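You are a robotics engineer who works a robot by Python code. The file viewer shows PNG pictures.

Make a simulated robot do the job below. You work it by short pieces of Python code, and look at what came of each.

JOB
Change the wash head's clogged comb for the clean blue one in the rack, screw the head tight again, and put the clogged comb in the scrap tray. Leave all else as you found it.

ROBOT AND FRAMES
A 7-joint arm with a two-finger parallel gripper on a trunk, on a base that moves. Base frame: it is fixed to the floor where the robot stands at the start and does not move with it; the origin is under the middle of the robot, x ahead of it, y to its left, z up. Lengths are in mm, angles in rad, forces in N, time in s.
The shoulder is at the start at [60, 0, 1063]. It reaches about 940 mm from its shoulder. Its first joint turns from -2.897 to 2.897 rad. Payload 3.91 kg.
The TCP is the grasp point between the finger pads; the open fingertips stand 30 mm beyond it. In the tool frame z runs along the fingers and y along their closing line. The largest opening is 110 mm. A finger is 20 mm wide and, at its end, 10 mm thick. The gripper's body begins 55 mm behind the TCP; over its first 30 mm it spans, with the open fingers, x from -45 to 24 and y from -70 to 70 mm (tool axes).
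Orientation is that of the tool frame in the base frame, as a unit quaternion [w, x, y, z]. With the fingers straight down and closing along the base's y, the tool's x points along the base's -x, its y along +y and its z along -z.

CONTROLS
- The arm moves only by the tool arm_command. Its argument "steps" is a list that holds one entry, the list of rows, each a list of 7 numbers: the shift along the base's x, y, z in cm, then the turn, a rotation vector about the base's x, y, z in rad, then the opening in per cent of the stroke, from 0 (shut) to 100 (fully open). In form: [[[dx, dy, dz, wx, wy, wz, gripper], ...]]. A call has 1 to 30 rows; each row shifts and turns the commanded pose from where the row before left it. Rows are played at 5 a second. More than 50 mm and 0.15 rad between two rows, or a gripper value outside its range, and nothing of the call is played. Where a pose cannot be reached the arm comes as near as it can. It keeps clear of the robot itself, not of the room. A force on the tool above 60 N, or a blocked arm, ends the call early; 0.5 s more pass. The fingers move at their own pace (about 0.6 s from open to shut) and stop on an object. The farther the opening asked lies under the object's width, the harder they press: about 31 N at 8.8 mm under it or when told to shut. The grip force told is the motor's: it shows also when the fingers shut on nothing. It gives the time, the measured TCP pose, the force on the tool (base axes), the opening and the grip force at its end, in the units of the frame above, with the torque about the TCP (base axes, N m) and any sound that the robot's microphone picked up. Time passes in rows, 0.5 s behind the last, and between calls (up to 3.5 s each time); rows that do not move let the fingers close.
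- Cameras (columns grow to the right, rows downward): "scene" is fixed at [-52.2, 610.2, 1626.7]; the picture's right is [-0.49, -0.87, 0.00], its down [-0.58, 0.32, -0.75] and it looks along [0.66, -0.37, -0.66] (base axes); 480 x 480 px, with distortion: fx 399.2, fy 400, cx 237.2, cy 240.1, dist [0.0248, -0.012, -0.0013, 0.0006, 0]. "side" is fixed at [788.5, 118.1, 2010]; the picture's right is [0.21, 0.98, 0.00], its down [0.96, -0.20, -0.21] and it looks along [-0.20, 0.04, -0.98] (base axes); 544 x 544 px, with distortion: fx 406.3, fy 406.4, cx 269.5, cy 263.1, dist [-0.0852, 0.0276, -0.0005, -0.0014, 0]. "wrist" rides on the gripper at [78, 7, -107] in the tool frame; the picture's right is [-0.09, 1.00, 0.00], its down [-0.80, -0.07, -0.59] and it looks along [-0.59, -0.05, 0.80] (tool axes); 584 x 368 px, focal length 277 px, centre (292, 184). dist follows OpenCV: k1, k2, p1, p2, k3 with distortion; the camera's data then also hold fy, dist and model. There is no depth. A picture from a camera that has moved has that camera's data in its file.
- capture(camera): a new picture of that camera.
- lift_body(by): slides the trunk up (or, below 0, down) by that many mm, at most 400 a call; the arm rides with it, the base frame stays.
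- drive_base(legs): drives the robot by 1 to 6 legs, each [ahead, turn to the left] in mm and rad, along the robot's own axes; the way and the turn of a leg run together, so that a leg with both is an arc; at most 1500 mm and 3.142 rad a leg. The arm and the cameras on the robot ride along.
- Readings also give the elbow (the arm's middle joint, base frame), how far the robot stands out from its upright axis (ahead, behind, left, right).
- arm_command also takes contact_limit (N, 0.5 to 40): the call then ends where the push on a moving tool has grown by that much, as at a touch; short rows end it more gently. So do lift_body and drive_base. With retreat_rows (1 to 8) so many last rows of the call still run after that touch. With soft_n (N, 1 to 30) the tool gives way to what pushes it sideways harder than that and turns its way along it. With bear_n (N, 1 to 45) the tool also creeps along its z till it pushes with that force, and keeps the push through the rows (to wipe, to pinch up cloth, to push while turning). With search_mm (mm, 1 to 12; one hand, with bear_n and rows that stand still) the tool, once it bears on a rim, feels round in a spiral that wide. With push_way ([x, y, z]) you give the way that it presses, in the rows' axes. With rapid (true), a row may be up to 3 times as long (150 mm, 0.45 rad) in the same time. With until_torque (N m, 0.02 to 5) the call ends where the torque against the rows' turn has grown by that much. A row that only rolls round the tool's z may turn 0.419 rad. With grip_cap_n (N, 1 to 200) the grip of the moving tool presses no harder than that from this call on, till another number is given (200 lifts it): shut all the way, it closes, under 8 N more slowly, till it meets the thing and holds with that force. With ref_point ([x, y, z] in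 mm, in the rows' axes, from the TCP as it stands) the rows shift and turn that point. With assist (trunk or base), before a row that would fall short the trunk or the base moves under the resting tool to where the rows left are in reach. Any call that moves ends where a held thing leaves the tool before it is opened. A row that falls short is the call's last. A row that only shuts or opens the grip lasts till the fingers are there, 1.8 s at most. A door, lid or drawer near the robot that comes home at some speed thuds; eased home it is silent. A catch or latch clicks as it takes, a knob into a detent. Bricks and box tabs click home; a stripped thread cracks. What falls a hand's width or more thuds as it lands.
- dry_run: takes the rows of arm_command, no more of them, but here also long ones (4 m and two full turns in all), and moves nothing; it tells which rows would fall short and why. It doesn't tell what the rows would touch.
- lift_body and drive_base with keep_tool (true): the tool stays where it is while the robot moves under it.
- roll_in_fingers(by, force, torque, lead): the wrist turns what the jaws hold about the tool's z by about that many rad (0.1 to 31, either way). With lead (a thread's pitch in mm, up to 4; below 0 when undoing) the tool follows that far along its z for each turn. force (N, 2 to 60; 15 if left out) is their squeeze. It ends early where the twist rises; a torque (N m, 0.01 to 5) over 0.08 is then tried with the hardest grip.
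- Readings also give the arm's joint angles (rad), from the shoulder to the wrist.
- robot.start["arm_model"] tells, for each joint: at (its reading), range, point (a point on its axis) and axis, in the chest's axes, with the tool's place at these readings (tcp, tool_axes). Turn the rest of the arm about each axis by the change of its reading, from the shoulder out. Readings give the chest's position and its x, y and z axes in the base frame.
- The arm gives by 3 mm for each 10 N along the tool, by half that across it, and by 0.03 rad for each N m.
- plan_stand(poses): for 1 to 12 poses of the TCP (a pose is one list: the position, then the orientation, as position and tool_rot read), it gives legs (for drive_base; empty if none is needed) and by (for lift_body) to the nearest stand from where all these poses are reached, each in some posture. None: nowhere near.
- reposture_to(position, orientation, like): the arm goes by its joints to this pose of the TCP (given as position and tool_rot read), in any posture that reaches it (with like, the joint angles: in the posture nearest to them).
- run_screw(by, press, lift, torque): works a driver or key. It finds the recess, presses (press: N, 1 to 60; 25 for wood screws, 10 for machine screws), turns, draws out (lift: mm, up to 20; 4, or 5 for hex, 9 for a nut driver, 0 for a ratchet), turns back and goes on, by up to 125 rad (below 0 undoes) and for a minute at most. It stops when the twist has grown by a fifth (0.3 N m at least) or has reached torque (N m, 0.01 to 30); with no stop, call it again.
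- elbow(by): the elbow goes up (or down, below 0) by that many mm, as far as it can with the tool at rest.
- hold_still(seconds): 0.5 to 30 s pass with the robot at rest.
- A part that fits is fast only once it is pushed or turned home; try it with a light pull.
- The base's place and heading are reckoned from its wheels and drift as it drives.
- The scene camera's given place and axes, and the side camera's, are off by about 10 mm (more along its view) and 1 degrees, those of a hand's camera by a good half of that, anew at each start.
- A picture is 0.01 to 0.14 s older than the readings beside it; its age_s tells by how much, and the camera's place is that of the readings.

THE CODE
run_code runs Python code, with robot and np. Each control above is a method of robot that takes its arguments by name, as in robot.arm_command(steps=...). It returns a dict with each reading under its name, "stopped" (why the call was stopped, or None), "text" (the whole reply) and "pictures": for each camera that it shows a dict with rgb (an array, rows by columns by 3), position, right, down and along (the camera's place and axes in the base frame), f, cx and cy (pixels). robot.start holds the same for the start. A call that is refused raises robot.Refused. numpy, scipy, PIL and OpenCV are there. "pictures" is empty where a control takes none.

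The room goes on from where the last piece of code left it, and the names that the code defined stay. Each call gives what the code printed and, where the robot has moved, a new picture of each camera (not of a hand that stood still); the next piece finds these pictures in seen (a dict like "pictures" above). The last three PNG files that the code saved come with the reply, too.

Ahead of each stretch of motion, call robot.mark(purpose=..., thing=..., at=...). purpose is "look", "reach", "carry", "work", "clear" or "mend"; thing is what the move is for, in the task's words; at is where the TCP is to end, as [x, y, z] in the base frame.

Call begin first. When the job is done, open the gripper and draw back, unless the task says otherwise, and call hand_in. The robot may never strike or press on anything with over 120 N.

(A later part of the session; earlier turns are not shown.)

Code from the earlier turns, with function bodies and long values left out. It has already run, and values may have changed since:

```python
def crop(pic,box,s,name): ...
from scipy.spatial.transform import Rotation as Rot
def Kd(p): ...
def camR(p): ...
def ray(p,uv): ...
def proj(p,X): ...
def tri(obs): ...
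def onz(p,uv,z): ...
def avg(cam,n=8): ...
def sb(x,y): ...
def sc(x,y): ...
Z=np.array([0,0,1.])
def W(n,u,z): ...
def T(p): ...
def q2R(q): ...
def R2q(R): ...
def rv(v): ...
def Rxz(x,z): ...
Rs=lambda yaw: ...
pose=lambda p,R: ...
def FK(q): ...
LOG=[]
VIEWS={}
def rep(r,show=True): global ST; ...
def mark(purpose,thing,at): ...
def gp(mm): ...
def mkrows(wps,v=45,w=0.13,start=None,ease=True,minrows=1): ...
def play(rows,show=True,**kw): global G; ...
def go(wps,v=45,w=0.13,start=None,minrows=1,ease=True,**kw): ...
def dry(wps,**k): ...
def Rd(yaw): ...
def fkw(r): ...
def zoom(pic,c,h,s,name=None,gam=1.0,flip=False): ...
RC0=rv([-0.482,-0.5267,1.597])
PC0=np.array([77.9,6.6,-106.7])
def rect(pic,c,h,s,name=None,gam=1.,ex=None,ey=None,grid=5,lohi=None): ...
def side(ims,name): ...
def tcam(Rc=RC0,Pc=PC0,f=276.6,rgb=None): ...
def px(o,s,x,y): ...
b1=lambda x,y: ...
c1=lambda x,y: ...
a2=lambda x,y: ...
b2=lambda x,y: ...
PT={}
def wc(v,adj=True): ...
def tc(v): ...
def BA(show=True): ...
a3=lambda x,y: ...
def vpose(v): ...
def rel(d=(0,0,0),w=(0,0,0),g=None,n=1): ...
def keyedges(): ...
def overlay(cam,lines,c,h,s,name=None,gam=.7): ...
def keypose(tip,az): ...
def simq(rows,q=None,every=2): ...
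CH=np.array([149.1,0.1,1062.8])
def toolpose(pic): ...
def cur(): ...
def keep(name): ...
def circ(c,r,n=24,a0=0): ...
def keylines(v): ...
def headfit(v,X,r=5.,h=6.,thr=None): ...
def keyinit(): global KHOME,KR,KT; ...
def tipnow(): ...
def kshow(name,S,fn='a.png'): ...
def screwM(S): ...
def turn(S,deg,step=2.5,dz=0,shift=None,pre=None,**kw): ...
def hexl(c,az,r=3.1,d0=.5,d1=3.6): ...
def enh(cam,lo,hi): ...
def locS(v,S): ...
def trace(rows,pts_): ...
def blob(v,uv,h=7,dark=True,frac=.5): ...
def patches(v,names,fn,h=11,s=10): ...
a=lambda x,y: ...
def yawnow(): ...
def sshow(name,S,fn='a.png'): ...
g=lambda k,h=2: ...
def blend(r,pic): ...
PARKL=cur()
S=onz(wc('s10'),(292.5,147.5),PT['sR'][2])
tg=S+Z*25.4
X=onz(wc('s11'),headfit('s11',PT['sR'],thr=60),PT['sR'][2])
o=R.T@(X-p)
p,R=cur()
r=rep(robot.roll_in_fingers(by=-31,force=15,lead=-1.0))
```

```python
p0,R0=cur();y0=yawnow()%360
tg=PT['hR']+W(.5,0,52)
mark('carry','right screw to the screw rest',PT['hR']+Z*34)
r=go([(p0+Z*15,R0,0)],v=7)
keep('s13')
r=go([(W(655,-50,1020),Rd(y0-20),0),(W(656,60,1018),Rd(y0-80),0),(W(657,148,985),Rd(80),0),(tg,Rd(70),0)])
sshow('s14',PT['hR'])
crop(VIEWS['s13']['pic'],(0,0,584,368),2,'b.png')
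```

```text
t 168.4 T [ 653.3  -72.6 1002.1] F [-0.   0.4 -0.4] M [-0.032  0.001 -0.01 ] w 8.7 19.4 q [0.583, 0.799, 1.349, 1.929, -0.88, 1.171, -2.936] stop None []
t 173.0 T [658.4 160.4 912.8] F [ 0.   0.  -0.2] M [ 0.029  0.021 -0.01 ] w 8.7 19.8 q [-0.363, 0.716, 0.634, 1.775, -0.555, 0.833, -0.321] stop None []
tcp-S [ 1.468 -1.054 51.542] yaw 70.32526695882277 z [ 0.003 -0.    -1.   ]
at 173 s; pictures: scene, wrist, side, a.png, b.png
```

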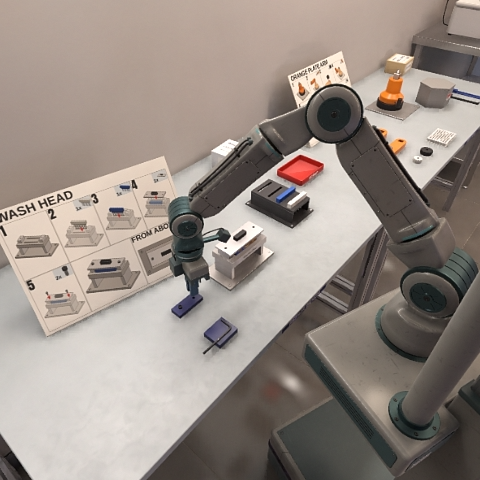

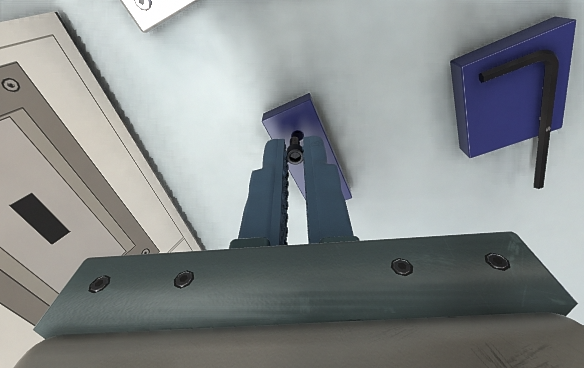

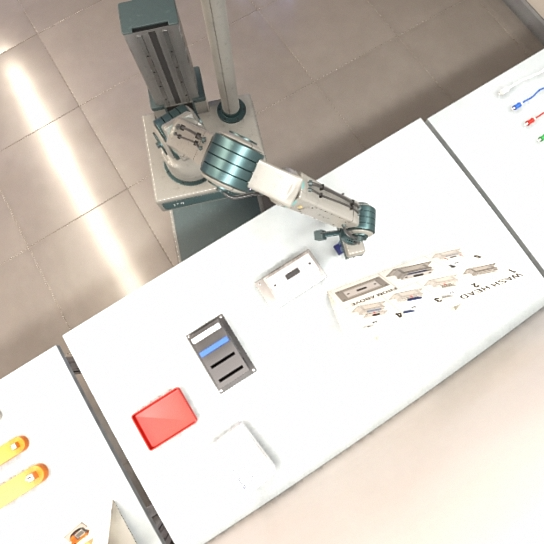

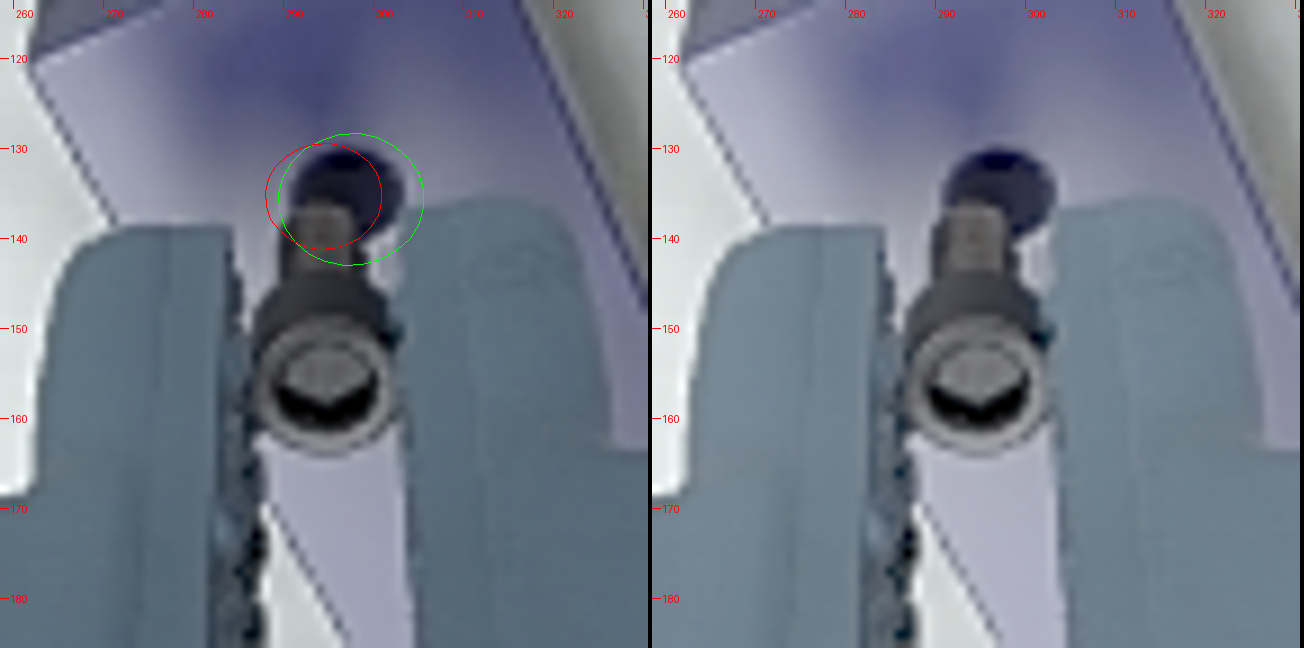

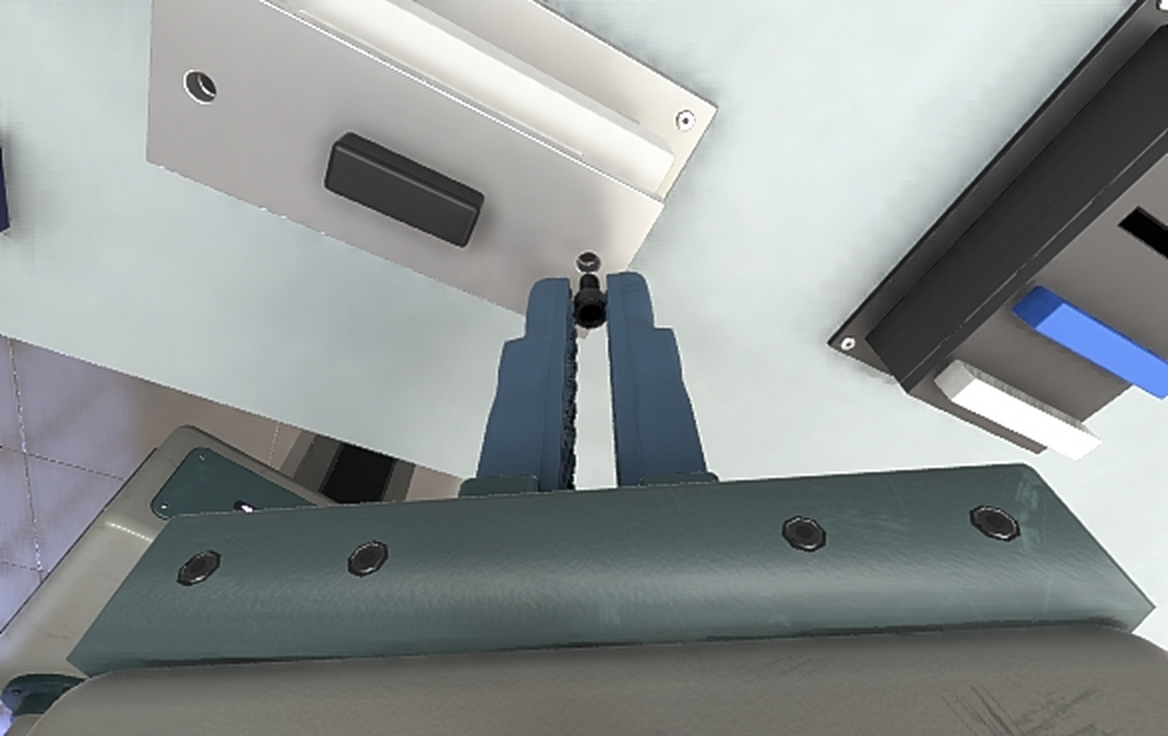

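```python
p,R=cur();H=onz(wc('s14'),(297.2,135.1),PT['hL'][2]);print(T(H))
tip=p+R@np.array([.4,-.1,39.3]);e=T(H-tip);print(e)
r=play(rel(W(e[0]*.75,e[1]*.75,e[2]+2),n=3)+rel(-7.8*Z,n=5),contact_limit=3)
sshow('s15',PT['hR'])
C=(PT['sL']+PT['sR'])/2
side([rect(wc(v),C*[1,1,0]+Z*z,(28,14),8,gam=.6) for z in (958.8,) for v in ('s1','s13','k1')],'b.png')
```

```text
[656.943 161.082 861.   ]
[ -1.534   0.944 -12.27 ]
t 175.0 T [656.7 162.5 896.5] F [-0.2 -0.7 -1. ] M [ 0.047 -0.017  0.02 ] w 8.7 19.8 q [-0.384, 0.745, 0.611, 1.78, -0.574, 0.801, -0.3] stop None []
tcp-S [-0.021  1.127 33.743] yaw 70.2155105078749 z [ 0.001 -0.001 -1.   ]
at 175 s; pictures: scene, wrist, side, a.png, b.png
```

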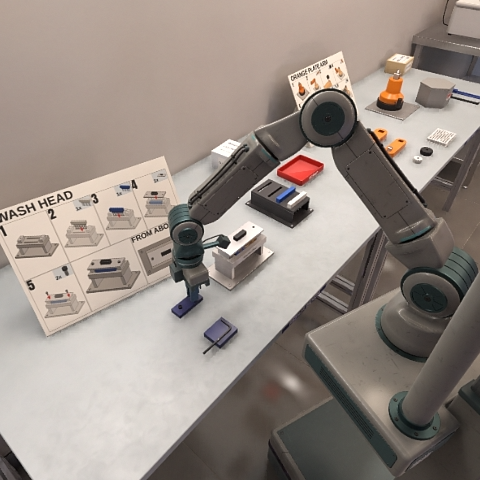

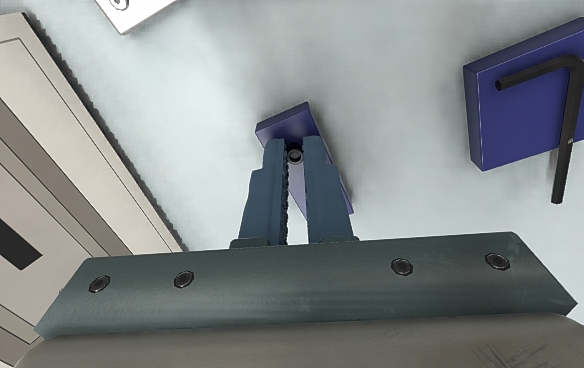

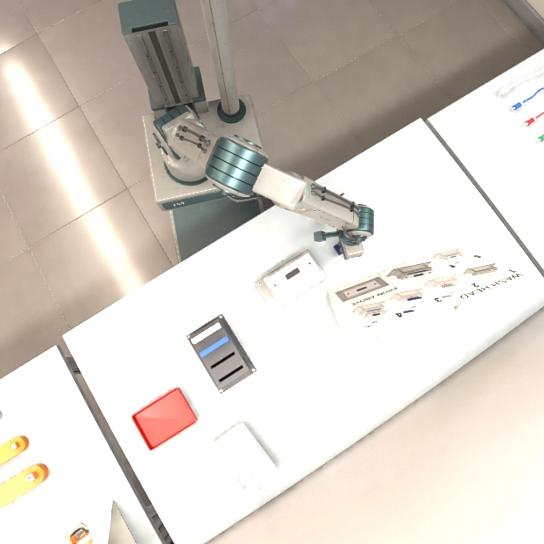

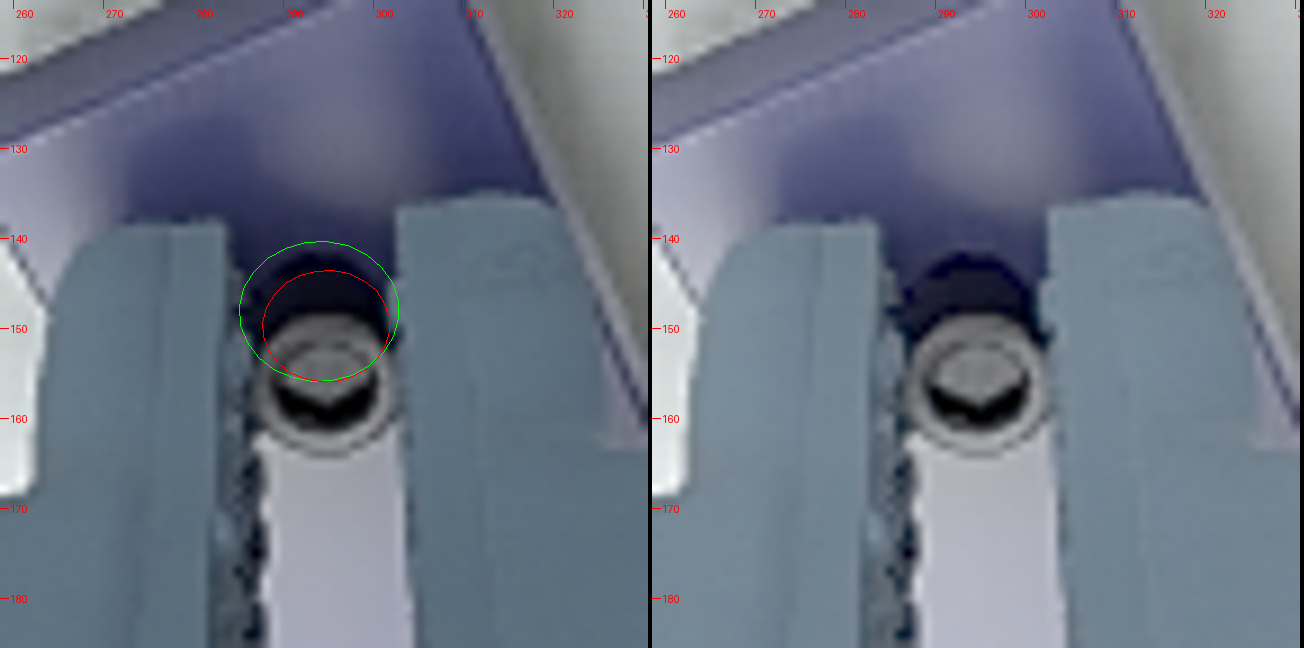

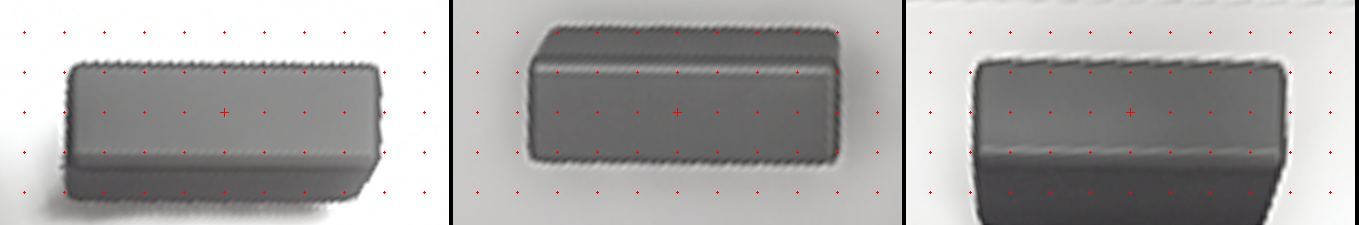

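```python
PARKR=cur()
mark('clear','right screw',PARKR[0]+Z*25)
r=play(rel(g=gp(19))+rel(8*Z,g=gp(19))+rel(17*Z,g=gp(19)))
keep('s16')
YH=89.55;RH=Rd(YH)
C=(PT['sL']+PT['sR'])/2*[1,1,0]
tg=C+Z*978.8
mark('reach','cover of the wash head',tg)
r=go([(W(657,140,985),Rd(78),gp(24)),(W(656,60,1015),Rd(85),gp(28)),(tg+W(0,8,28),RH,gp(28)),(tg+Z*5,RH,gp(28))])
r=go([(tg,RH,gp(28))],v=3,ease=False,contact_limit=4)
keep('c1');print(T(cur()[0]-tg),yawnow())
side([zoom(wc('s16'),(295,150),60,5,gam=.55),zoom(wc('c1'),(295,125),(70,125),4,gam=.7)],'a.png')
```

```text
t 176.2 T [655.5 161.7 921.6] F [ 0.2 -0.2  0.7] M [ 0.028 -0.01  -0.07 ] w 19.5 0.0 q [-0.365, 0.7, 0.637, 1.775, -0.541, 0.846, -0.321] stop None []
t 178.1 T [659.1 -15.5 982.5] F [-0.9 -0.1 -0.8] M [-0.055 -0.033  0.02 ] w 27.4 0.1 q [0.155, 0.527, 0.813, 1.913, -0.478, 0.906, -1.025] stop None []
t 178.9 T [656.2 -17.9 977.6] F [-0.1 -0.1 -0.1] M [0.013 0.006 0.   ] w 27.4 0.1 q [0.154, 0.529, 0.806, 1.923, -0.485, 0.902, -1.019] stop None []
[ 0.029 -0.864 -0.324] 89.4016144634849
at 179 s; pictures: scene, wrist, side, a.png
```

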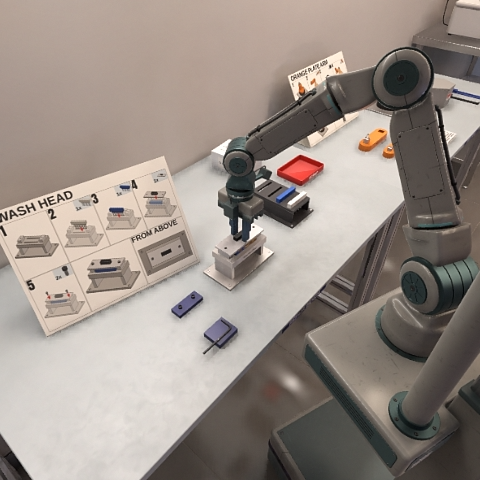

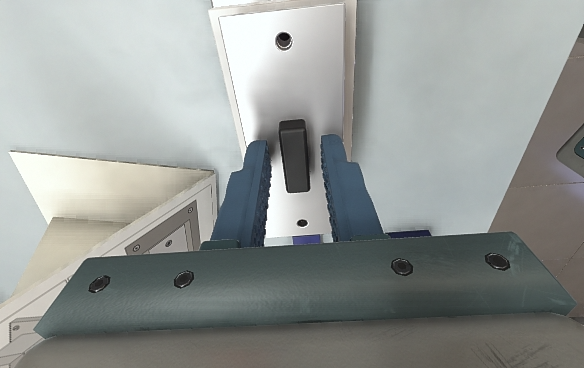

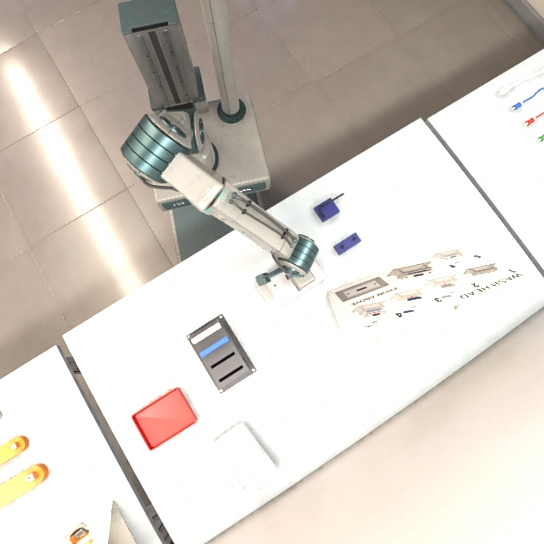

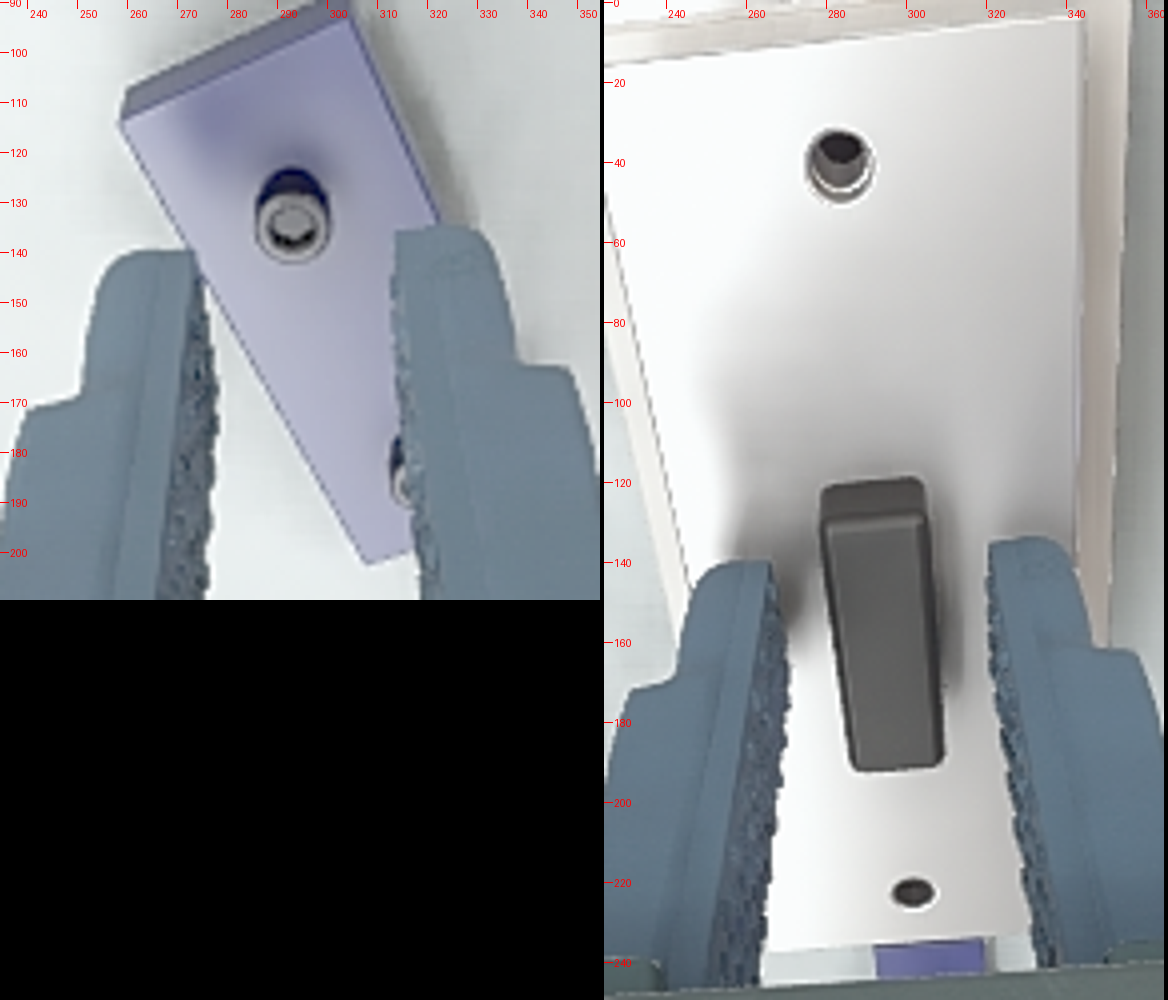

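```python
r=play(rel(g=0),grip_cap_n=200)
keep('c2');COVER=cur()
CP=W(525,-40,887)
mark('carry','cover to the bench',CP)
r=play(rel(4*Z)+rel(9*Z)+rel(14*Z))
keep('c3')
sc_=robot.capture(camera='scene')['pictures']['scene'];zoom(sc_,(240,245),45,10,'a.png')
side([zoom(wc('c2'),(285,125),(80,125),4,gam=.9),zoom(wc('c3'),(285,125),(80,125),4,gam=.9)],'b.png')
```

```text
t 179.5 T [656.1 -17.9 977.7] F [-0.1 -0.3  0.3] M [ 0.053 -0.03   0.02 ] w 12.9 30.8 q [0.154, 0.531, 0.806, 1.923, -0.485, 0.902, -1.019] stop None []
t 180.6 T [ 655.   -17.4 1008.4] F [ 0.1 -0.3  0.1] M [-0.031  0.033  0.03 ] w 12.9 31.4 q [0.183, 0.483, 0.84, 1.899, -0.436, 0.962, -1.059] stop None []
a.png origin 195 200 scale 10
at 181 s; pictures: scene, wrist, side, a.png, b.png
```

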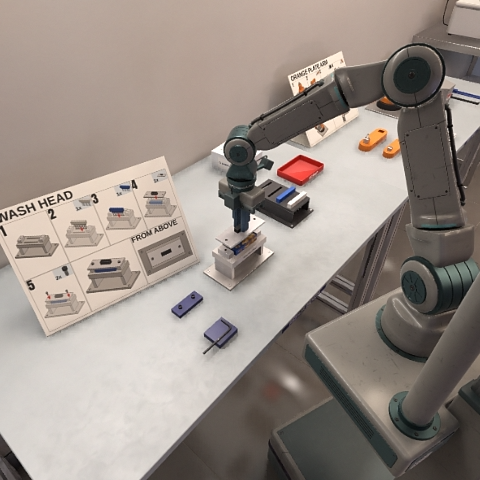

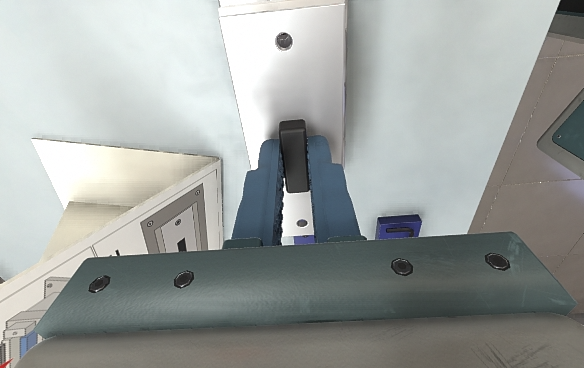

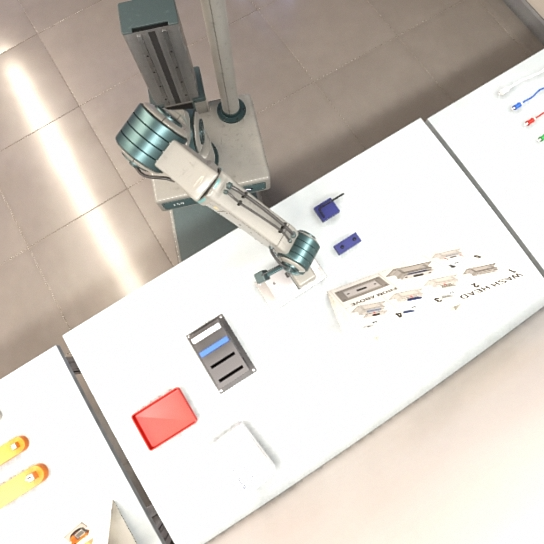

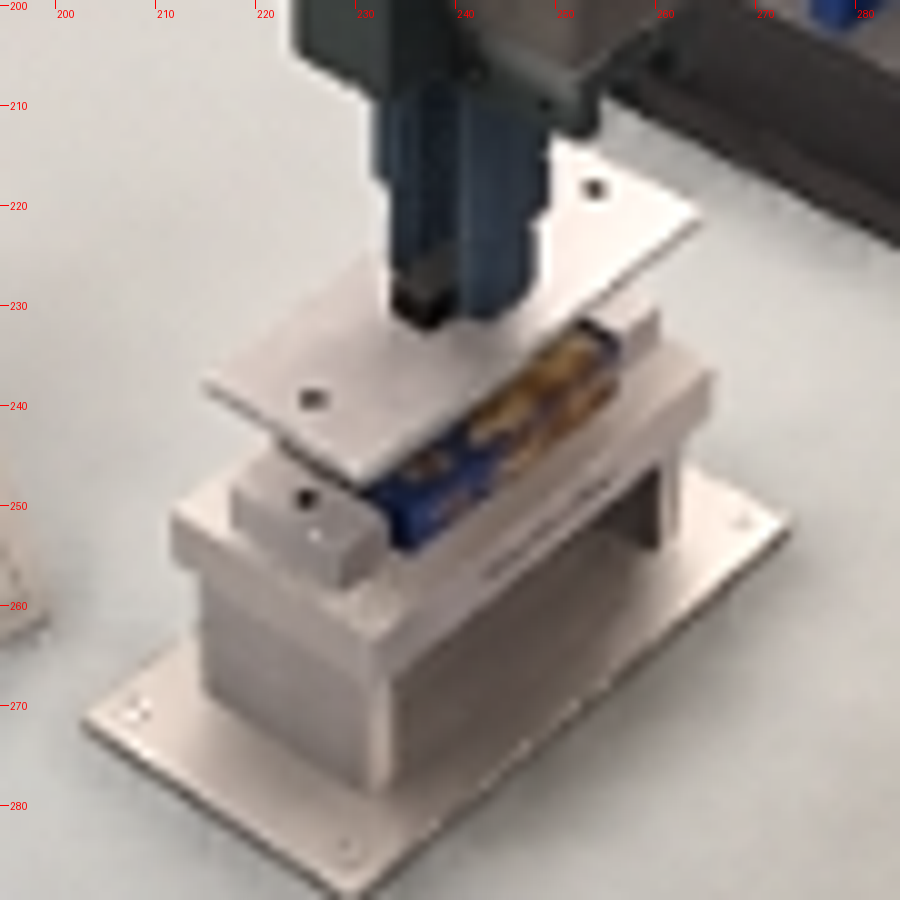

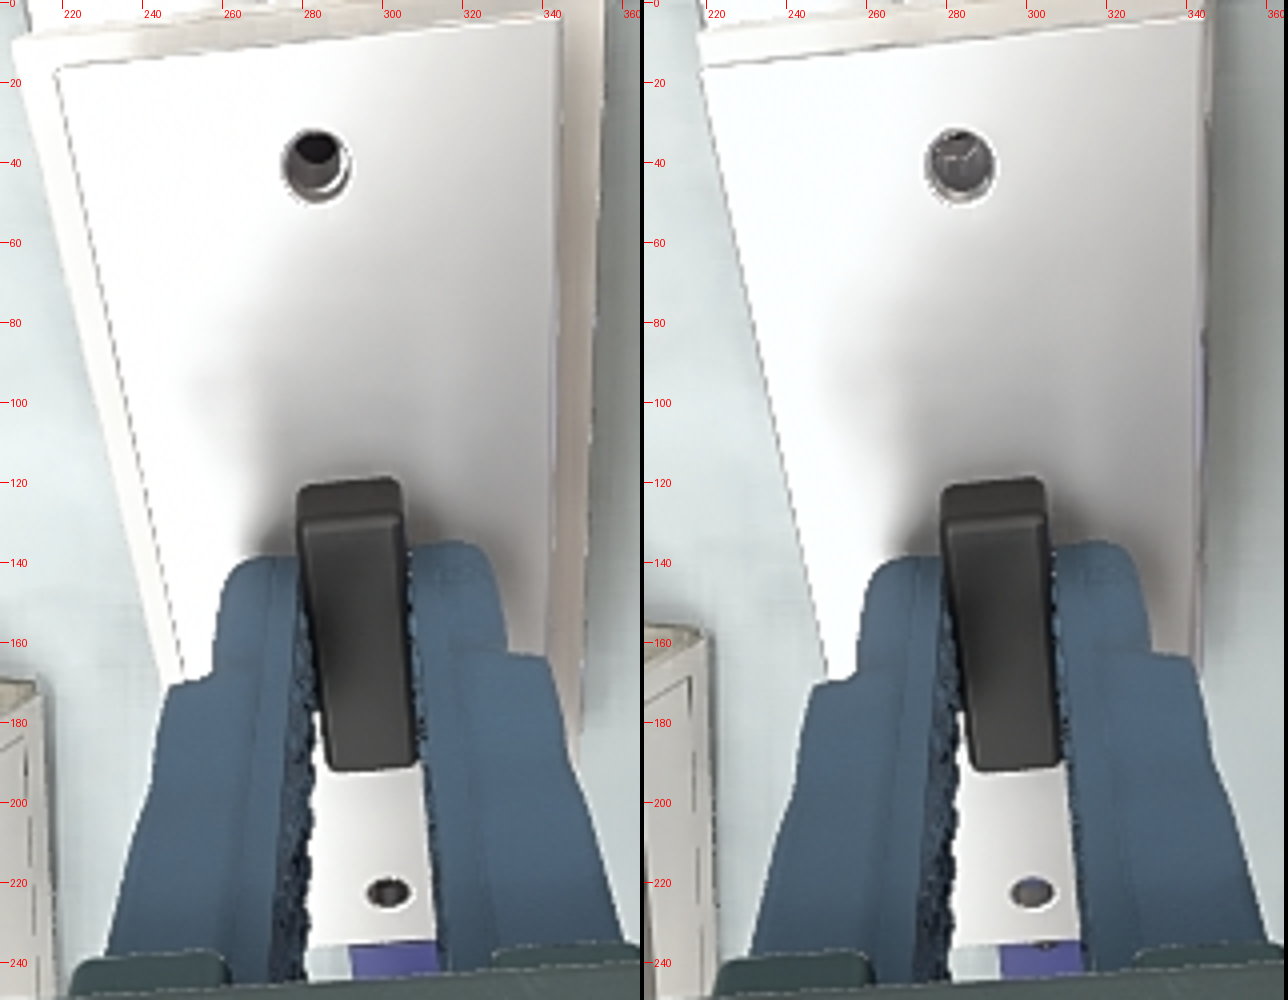

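```python
r=go([(W(595,-25,1005),RH,0),(W(535,-38,960),RH,0),(W(525,-40,894),RH,0)],v=40)
r=play(rel(-11*Z,n=5),contact_limit=3)
CPARK=cur();print(T(CPARK[0]))
keep('c4')
```

```text
t 182.4 T [525.6 -39.9 893. ] F [-0.4 -0.4 -0.8] M [0.022 0.002 0.03 ] w 12.9 30.9 q [0.147, 0.424, 0.677, 2.414, -0.621, 0.464, -0.866] stop None []
t 183.7 T [524.9 -39.7 887.2] F [-0.  -0.4  0.8] M [-0.054  0.084 -0.08 ] w 12.9 30.5 q [0.129, 0.435, 0.658, 2.416, -0.639, 0.454, -0.846] stop stopped in row 4: the force on the tool changed by as much as was asked; the commanded pose now lies on the row's line, as far along as the tool got []
time_s: 183.7
position: [505.8, 145.7, 887.2]
tool_rot: [0.001, 0.818, -0.575, 0.002]
ft_force: [0.1, -0.4, 0.8]
wrist_torque: [-0.08, 0.06, -0.08]
gripper_width: 12.9
grasp_force: 30.5
joint angles: [0.129, 0.435, 0.658, 2.416, -0.639, 0.454, -0.846]
elbow: [396.6, -1.9, 1395.7]
joints allow a turn about the tool's z of: [5.585, -2.618]
trunk travel left (down, up): [-508.0, 102.0]
robot x, y, heading: [152.8, -1.9, -0.002]
stands out: [417.0, 250.0, 258.0, 258.0]
chest position: [148.7, -0.8, 1060.9]
chest axes: [[1.0, -0.0011, 0.0], [0.0011, 1.0, -0.0001], [0.0, 0.0001, 1.0]]
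stopped in row 4: the force on the tool changed by as much as was asked; the commanded pose now lies on the row's line, as far along as the tool got
[524.299 -40.106 887.432]
at 184 s; pictures: scene, wrist, side
```

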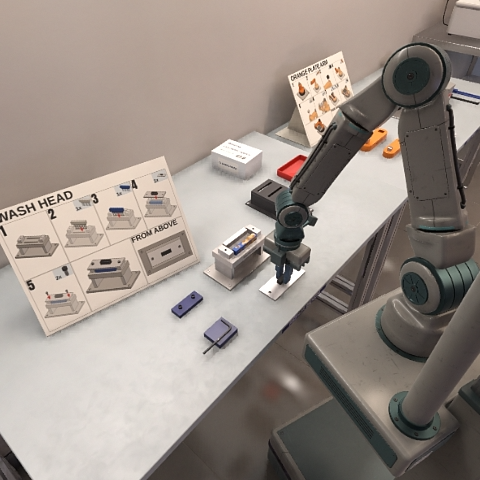

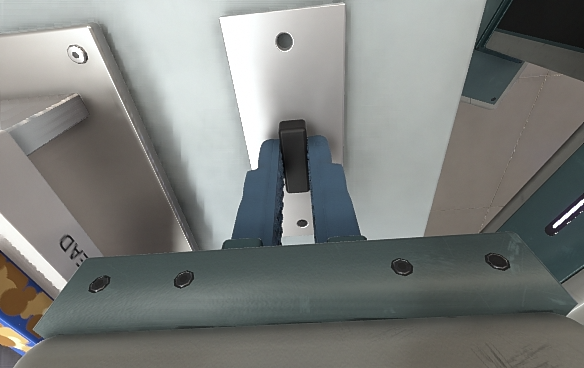

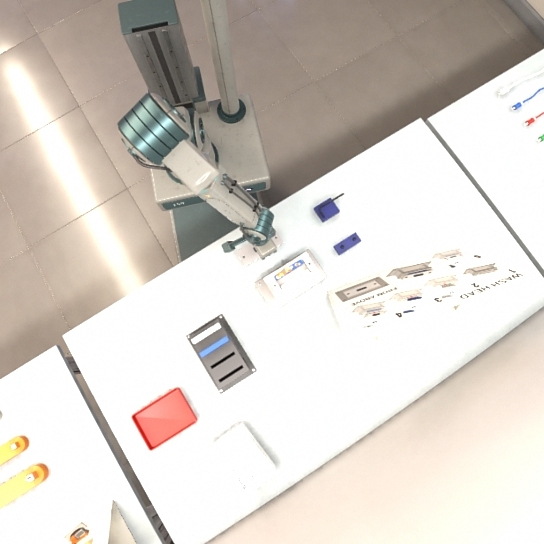

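```python
for r_ in LOG[::3]+LOG[-4:]:
    f=rv([0,0,-.0011])@FK(r_['joint angles'])[0]
    print(r_['time_s'],r_['chest position'],r_['trunk travel left (down, up)'][0],(np.array(r_['position'])-f).round(1),(np.array(r_['elbow'])-FK(r_['joint angles'])[2][3]).round(1))
side([zoom(avg('scene',3),(240,250),35,9),zoom(avg('side',3),(291,277),35,9,gam=1.6)],'a.png')
```

```text
1.6 [148.6, 1.2, 1063.0] -508.0 [ 148.9   -0.6 1062.6] [ 147.9   -0.2 1060.2]
7.6 [148.3, 1.4, 1063.0] -508.0 [ 149.6    0.7 1062.3] [ 148.3   -0.2 1064.2]
10.3 [148.3, 1.4, 1063.0] -508.0 [ 148.5   -0.2 1061.7] [ 149.3    0.7 1059.8]
18.2 [148.4, 1.2, 1063.2] -508.0 [ 149.3    1.4 1062.5] [ 147.4    3.2 1064.8]
21.5 [148.2, 1.0, 1062.7] -508.0 [ 150.1    0.4 1061.8] [ 149.7    0.5 1061.9]
24.7 [148.2, 1.3, 1062.7] -508.0 [ 148.7    0.9 1062.6] [ 150.1   -0.8 1060.4]
29.5 [148.1, 1.2, 1062.7] -508.0 [ 147.9    0.3 1062.7] [ 147.9   -0.8 1062.3]
35.4 [148.4, 1.2, 1062.7] -508.0 [ 148.2    1.  1063.2] [ 146.    -1.6 1061.8]
41.5 [148.2, 1.2, 1062.7] -508.0 [ 148.9    1.1 1061.6] [ 150.3    0.7 1062.7]
46.3 [149.0, 0.9, 1063.2] -508.0 [ 149.6    0.6 1062.5] [ 148.9    0.1 1062.4]
93.5 [149.1, 0.2, 1061.4] -507.0 [ 149.     1.6 1062. ] [ 150.3    0.2 1059.3]
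105.5 [149.0, 0.1, 1061.2] -507.0 [ 149.6    0.8 1060. ] [ 148.3    0.1 1060.3]
113.9 [149.1, 0.3, 1061.7] -507.0 [ 149.4    0.3 1061.3] [ 150.9    1.6 1060.2]
117.7 [149.0, 0.1, 1061.7] -507.0 [ 149.3    1.  1060.9] [ 148.8   -0.7 1063.1]
173.0 [148.8, -0.7, 1061.1] -507.0 [ 148.9    0.6 1061.8] [ 149.9   -0.6 1062.4]
178.1 [148.4, -0.9, 1061.0] -507.0 [ 149.4    0.3 1061. ] [ 149.9    1.7 1062.2]
180.6 [148.9, -0.8, 1061.0] -507.0 [ 149.6    1.1 1063.1] [ 147.9    2.1 1061.7]
179.5 [148.7, -0.8, 1061.0] -507.0 [ 149.2    0.7 1061.4] [ 150.5   -0.  1062.5]
180.6 [148.9, -0.8, 1061.0] -507.0 [ 149.6    1.1 1063.1] [ 147.9    2.1 1061.7]
182.4 [148.9, -0.7, 1061.0] -507.0 [ 149.7    1.  1062.7] [ 149.4   -0.4 1061.9]
183.7 [148.7, -0.8, 1060.9] -508.0 [ 149.7    1.2 1061.6] [ 148.1   -0.7 1063.6]
scene noise 1.0996682746324444
side noise 1.2144332270817222
at 184 s; pictures: a.png
```

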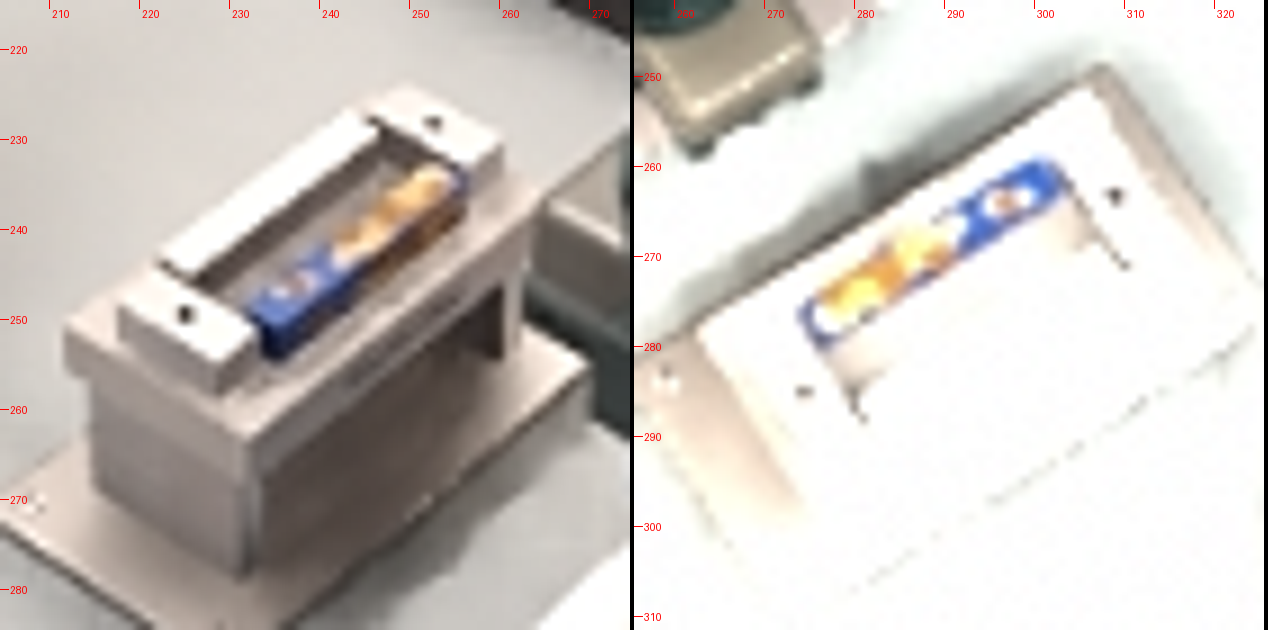

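```python
def blend(r,pic):
    ch=CH.copy();ch[2]=1062.3+(0 if r['trunk travel left (down, up)'][0] in (-507,-508) else -507.5-r['trunk travel left (down, up)'][0])
    pf,Rf,_=FK(r['joint angles']);Rf=rv([0,0,-0.0011])@Rf;pf=rv([0,0,-0.0011])@pf+ch+[0,.45,0]
    R=camR(pic)@RC0.T;pc=np.array(pic['position'])-R@PC0
    return .66*pf+.17*pc+.17*np.array(r['position']), Rot.from_matrix([Rf,R,q2R(r['tool_rot'])]).mean([.4,.4,.2]).as_matrix()
for k,v in VIEWS.items():
    if 'r' in v and v['r']['time_s']>90: v['pic']['tp']=blend(v['r'],v['pic'])
COVER=VIEWS['c2']['pic']['tp'];CPARK=VIEWS['c4']['pic']['tp'];PARKL=VIEWS['s8']['pic']['tp'];PARKR=VIEWS['s15']['pic']['tp']
print(T(COVER[0]),T(CPARK[0]))
mark('clear','cover',CPARK[0]+Z*25)
r=play(rel(g=gp(24))+rel(8*Z,g=gp(24))+rel(17*Z,g=gp(24)))
keep('c5')
tg=C+W(-18,0,995)
mark('reach','clogged comb',C+W(-18,0,962))
r=go([(W(545,-36,985),RH,gp(24)),(W(600,-24,1012),RH,gp(24)),(tg,RH,gp(24))],v=40)
keep('d1');zoom(wc('d1'),(275,120),(100,120),5,'a.png',gam=.9)
```

```text
[655.761 -17.787 978.73 ] [524.299 -40.106 887.934]
t 185.0 T [524.6 -39.2 913.3] F [-0.5  0.1  0.7] M [-0.002  0.022  0.02 ] w 23.9 0.0 q [0.215, 0.372, 0.752, 2.405, -0.536, 0.518, -0.941] stop None []
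t 186.8 T [636.2 -16.9 994.8] F [ 0.3  0.2 -0.3] M [ 0.028 -0.01  -0.03 ] w 23.9 0.1 q [0.192, 0.457, 0.834, 1.977, -0.428, 0.895, -1.059] stop None []
a.png origin 175 0 scale 5
at 187 s; pictures: scene, wrist, side, a.png
```

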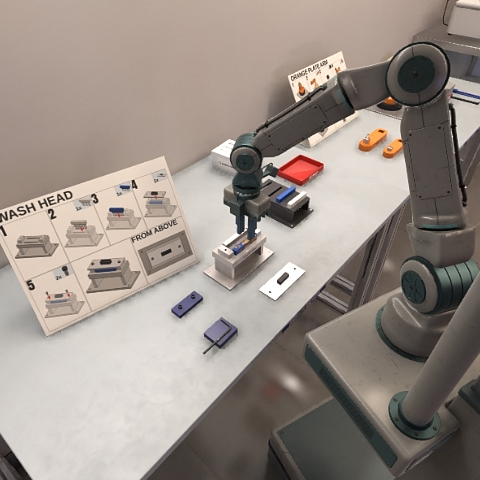

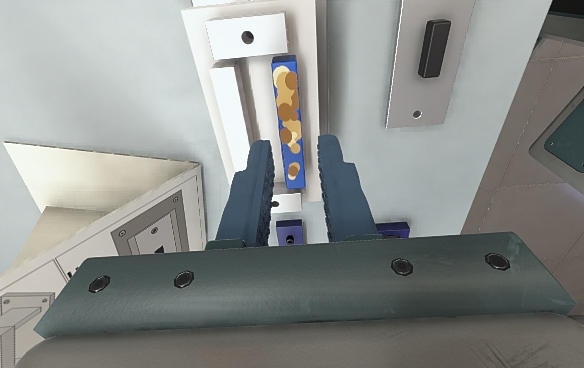

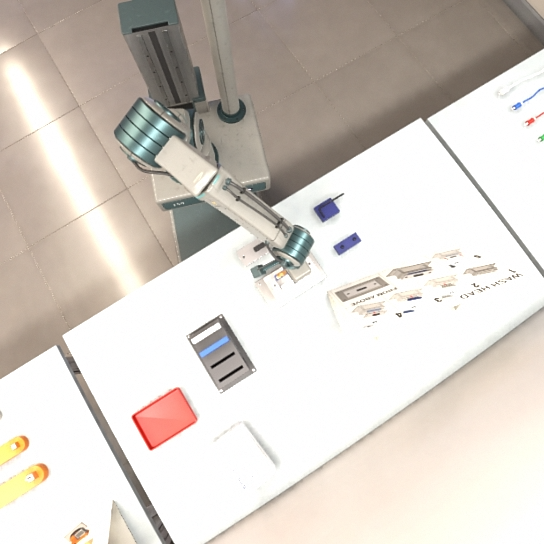

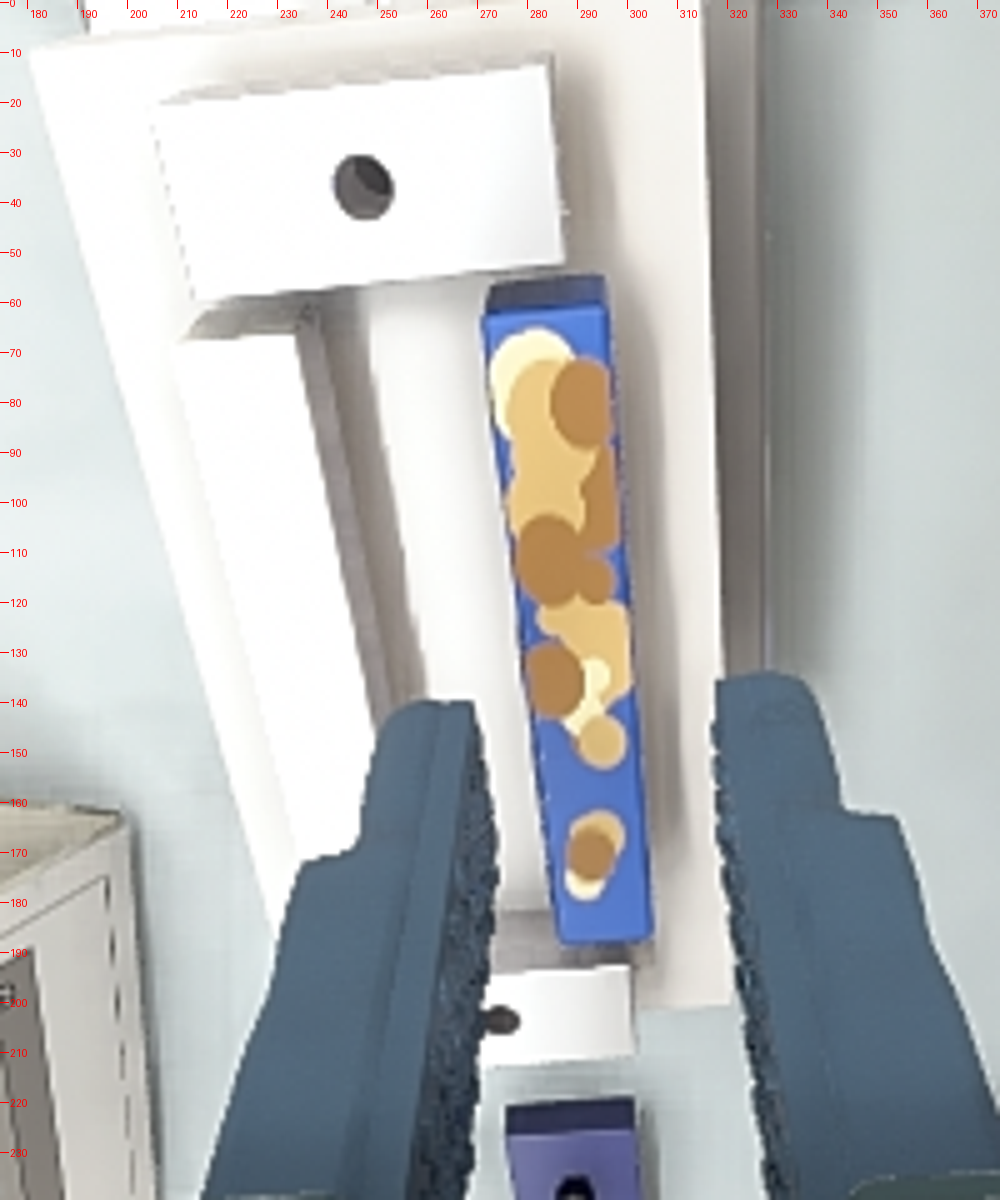

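```python
a=lambda x,y:px((175,0),5,x,y)
cam=wc('d1')
for z in (941,942.5):
    print(z,[T(onz(cam,a(*u),z)).round(1) for u in [(481,315),(609,305),(558,943),(655,940),(363,187),(499,1020)]])
print('deck',[T(onz(cam,a(*u),z)).round(1) for z in (928,930) for u in [(487,285),(604,275)]])
print('deck corner',T(tri([(wc('k1'),px((0,180),6,399,523)),(wc('v1'),b1(322,338))])[0]))
print('comb front bottom right',T(tri([(wc('k1'),px((0,180),6,587,183)),(cam,a(604,275))])[0]))
side([zoom(wc('s13'),(520,160),(64,75),5,gam=.6),zoom(wc('s12'),(520,175),(64,75),5,gam=.6)],'a.png')
side([zoom(wc('v1'),(45,90),(45,90),5,gam=.6),zoom(wc('s10'),(45,125),(45,95),5,gam=.6),zoom(wc('v0'),(410,205),(40,40),5,gam=.6)],'b.png')
```

```text
941 [array([645.3, -59.7, 941. ]), array([631.7, -59.4, 941. ]), array([646. ,  25.1, 941. ]), array([632.2,  25.9, 941. ]), array([655.5, -72.9, 941. ]), array([656.3,  38.6, 941. ])]
942.5 [array([645.2, -60. , 942.5]), array([631.7, -59.7, 942.5]), array([645.9,  23.9, 942.5]), array([632.2,  24.7, 942.5]), array([655.3, -73.1, 942.5]), array([656. ,  37.3, 942.5])]
deck [array([645.3, -59.8, 928. ]), array([632. , -59.6, 928. ]), array([645.2, -60.3, 930. ]), array([632. , -60.1, 930. ])]
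deck corner [619.964 -86.416 923.527]
comb front bottom right [631.898 -59.167 925.418]
at 187 s; pictures: a.png, b.png
```

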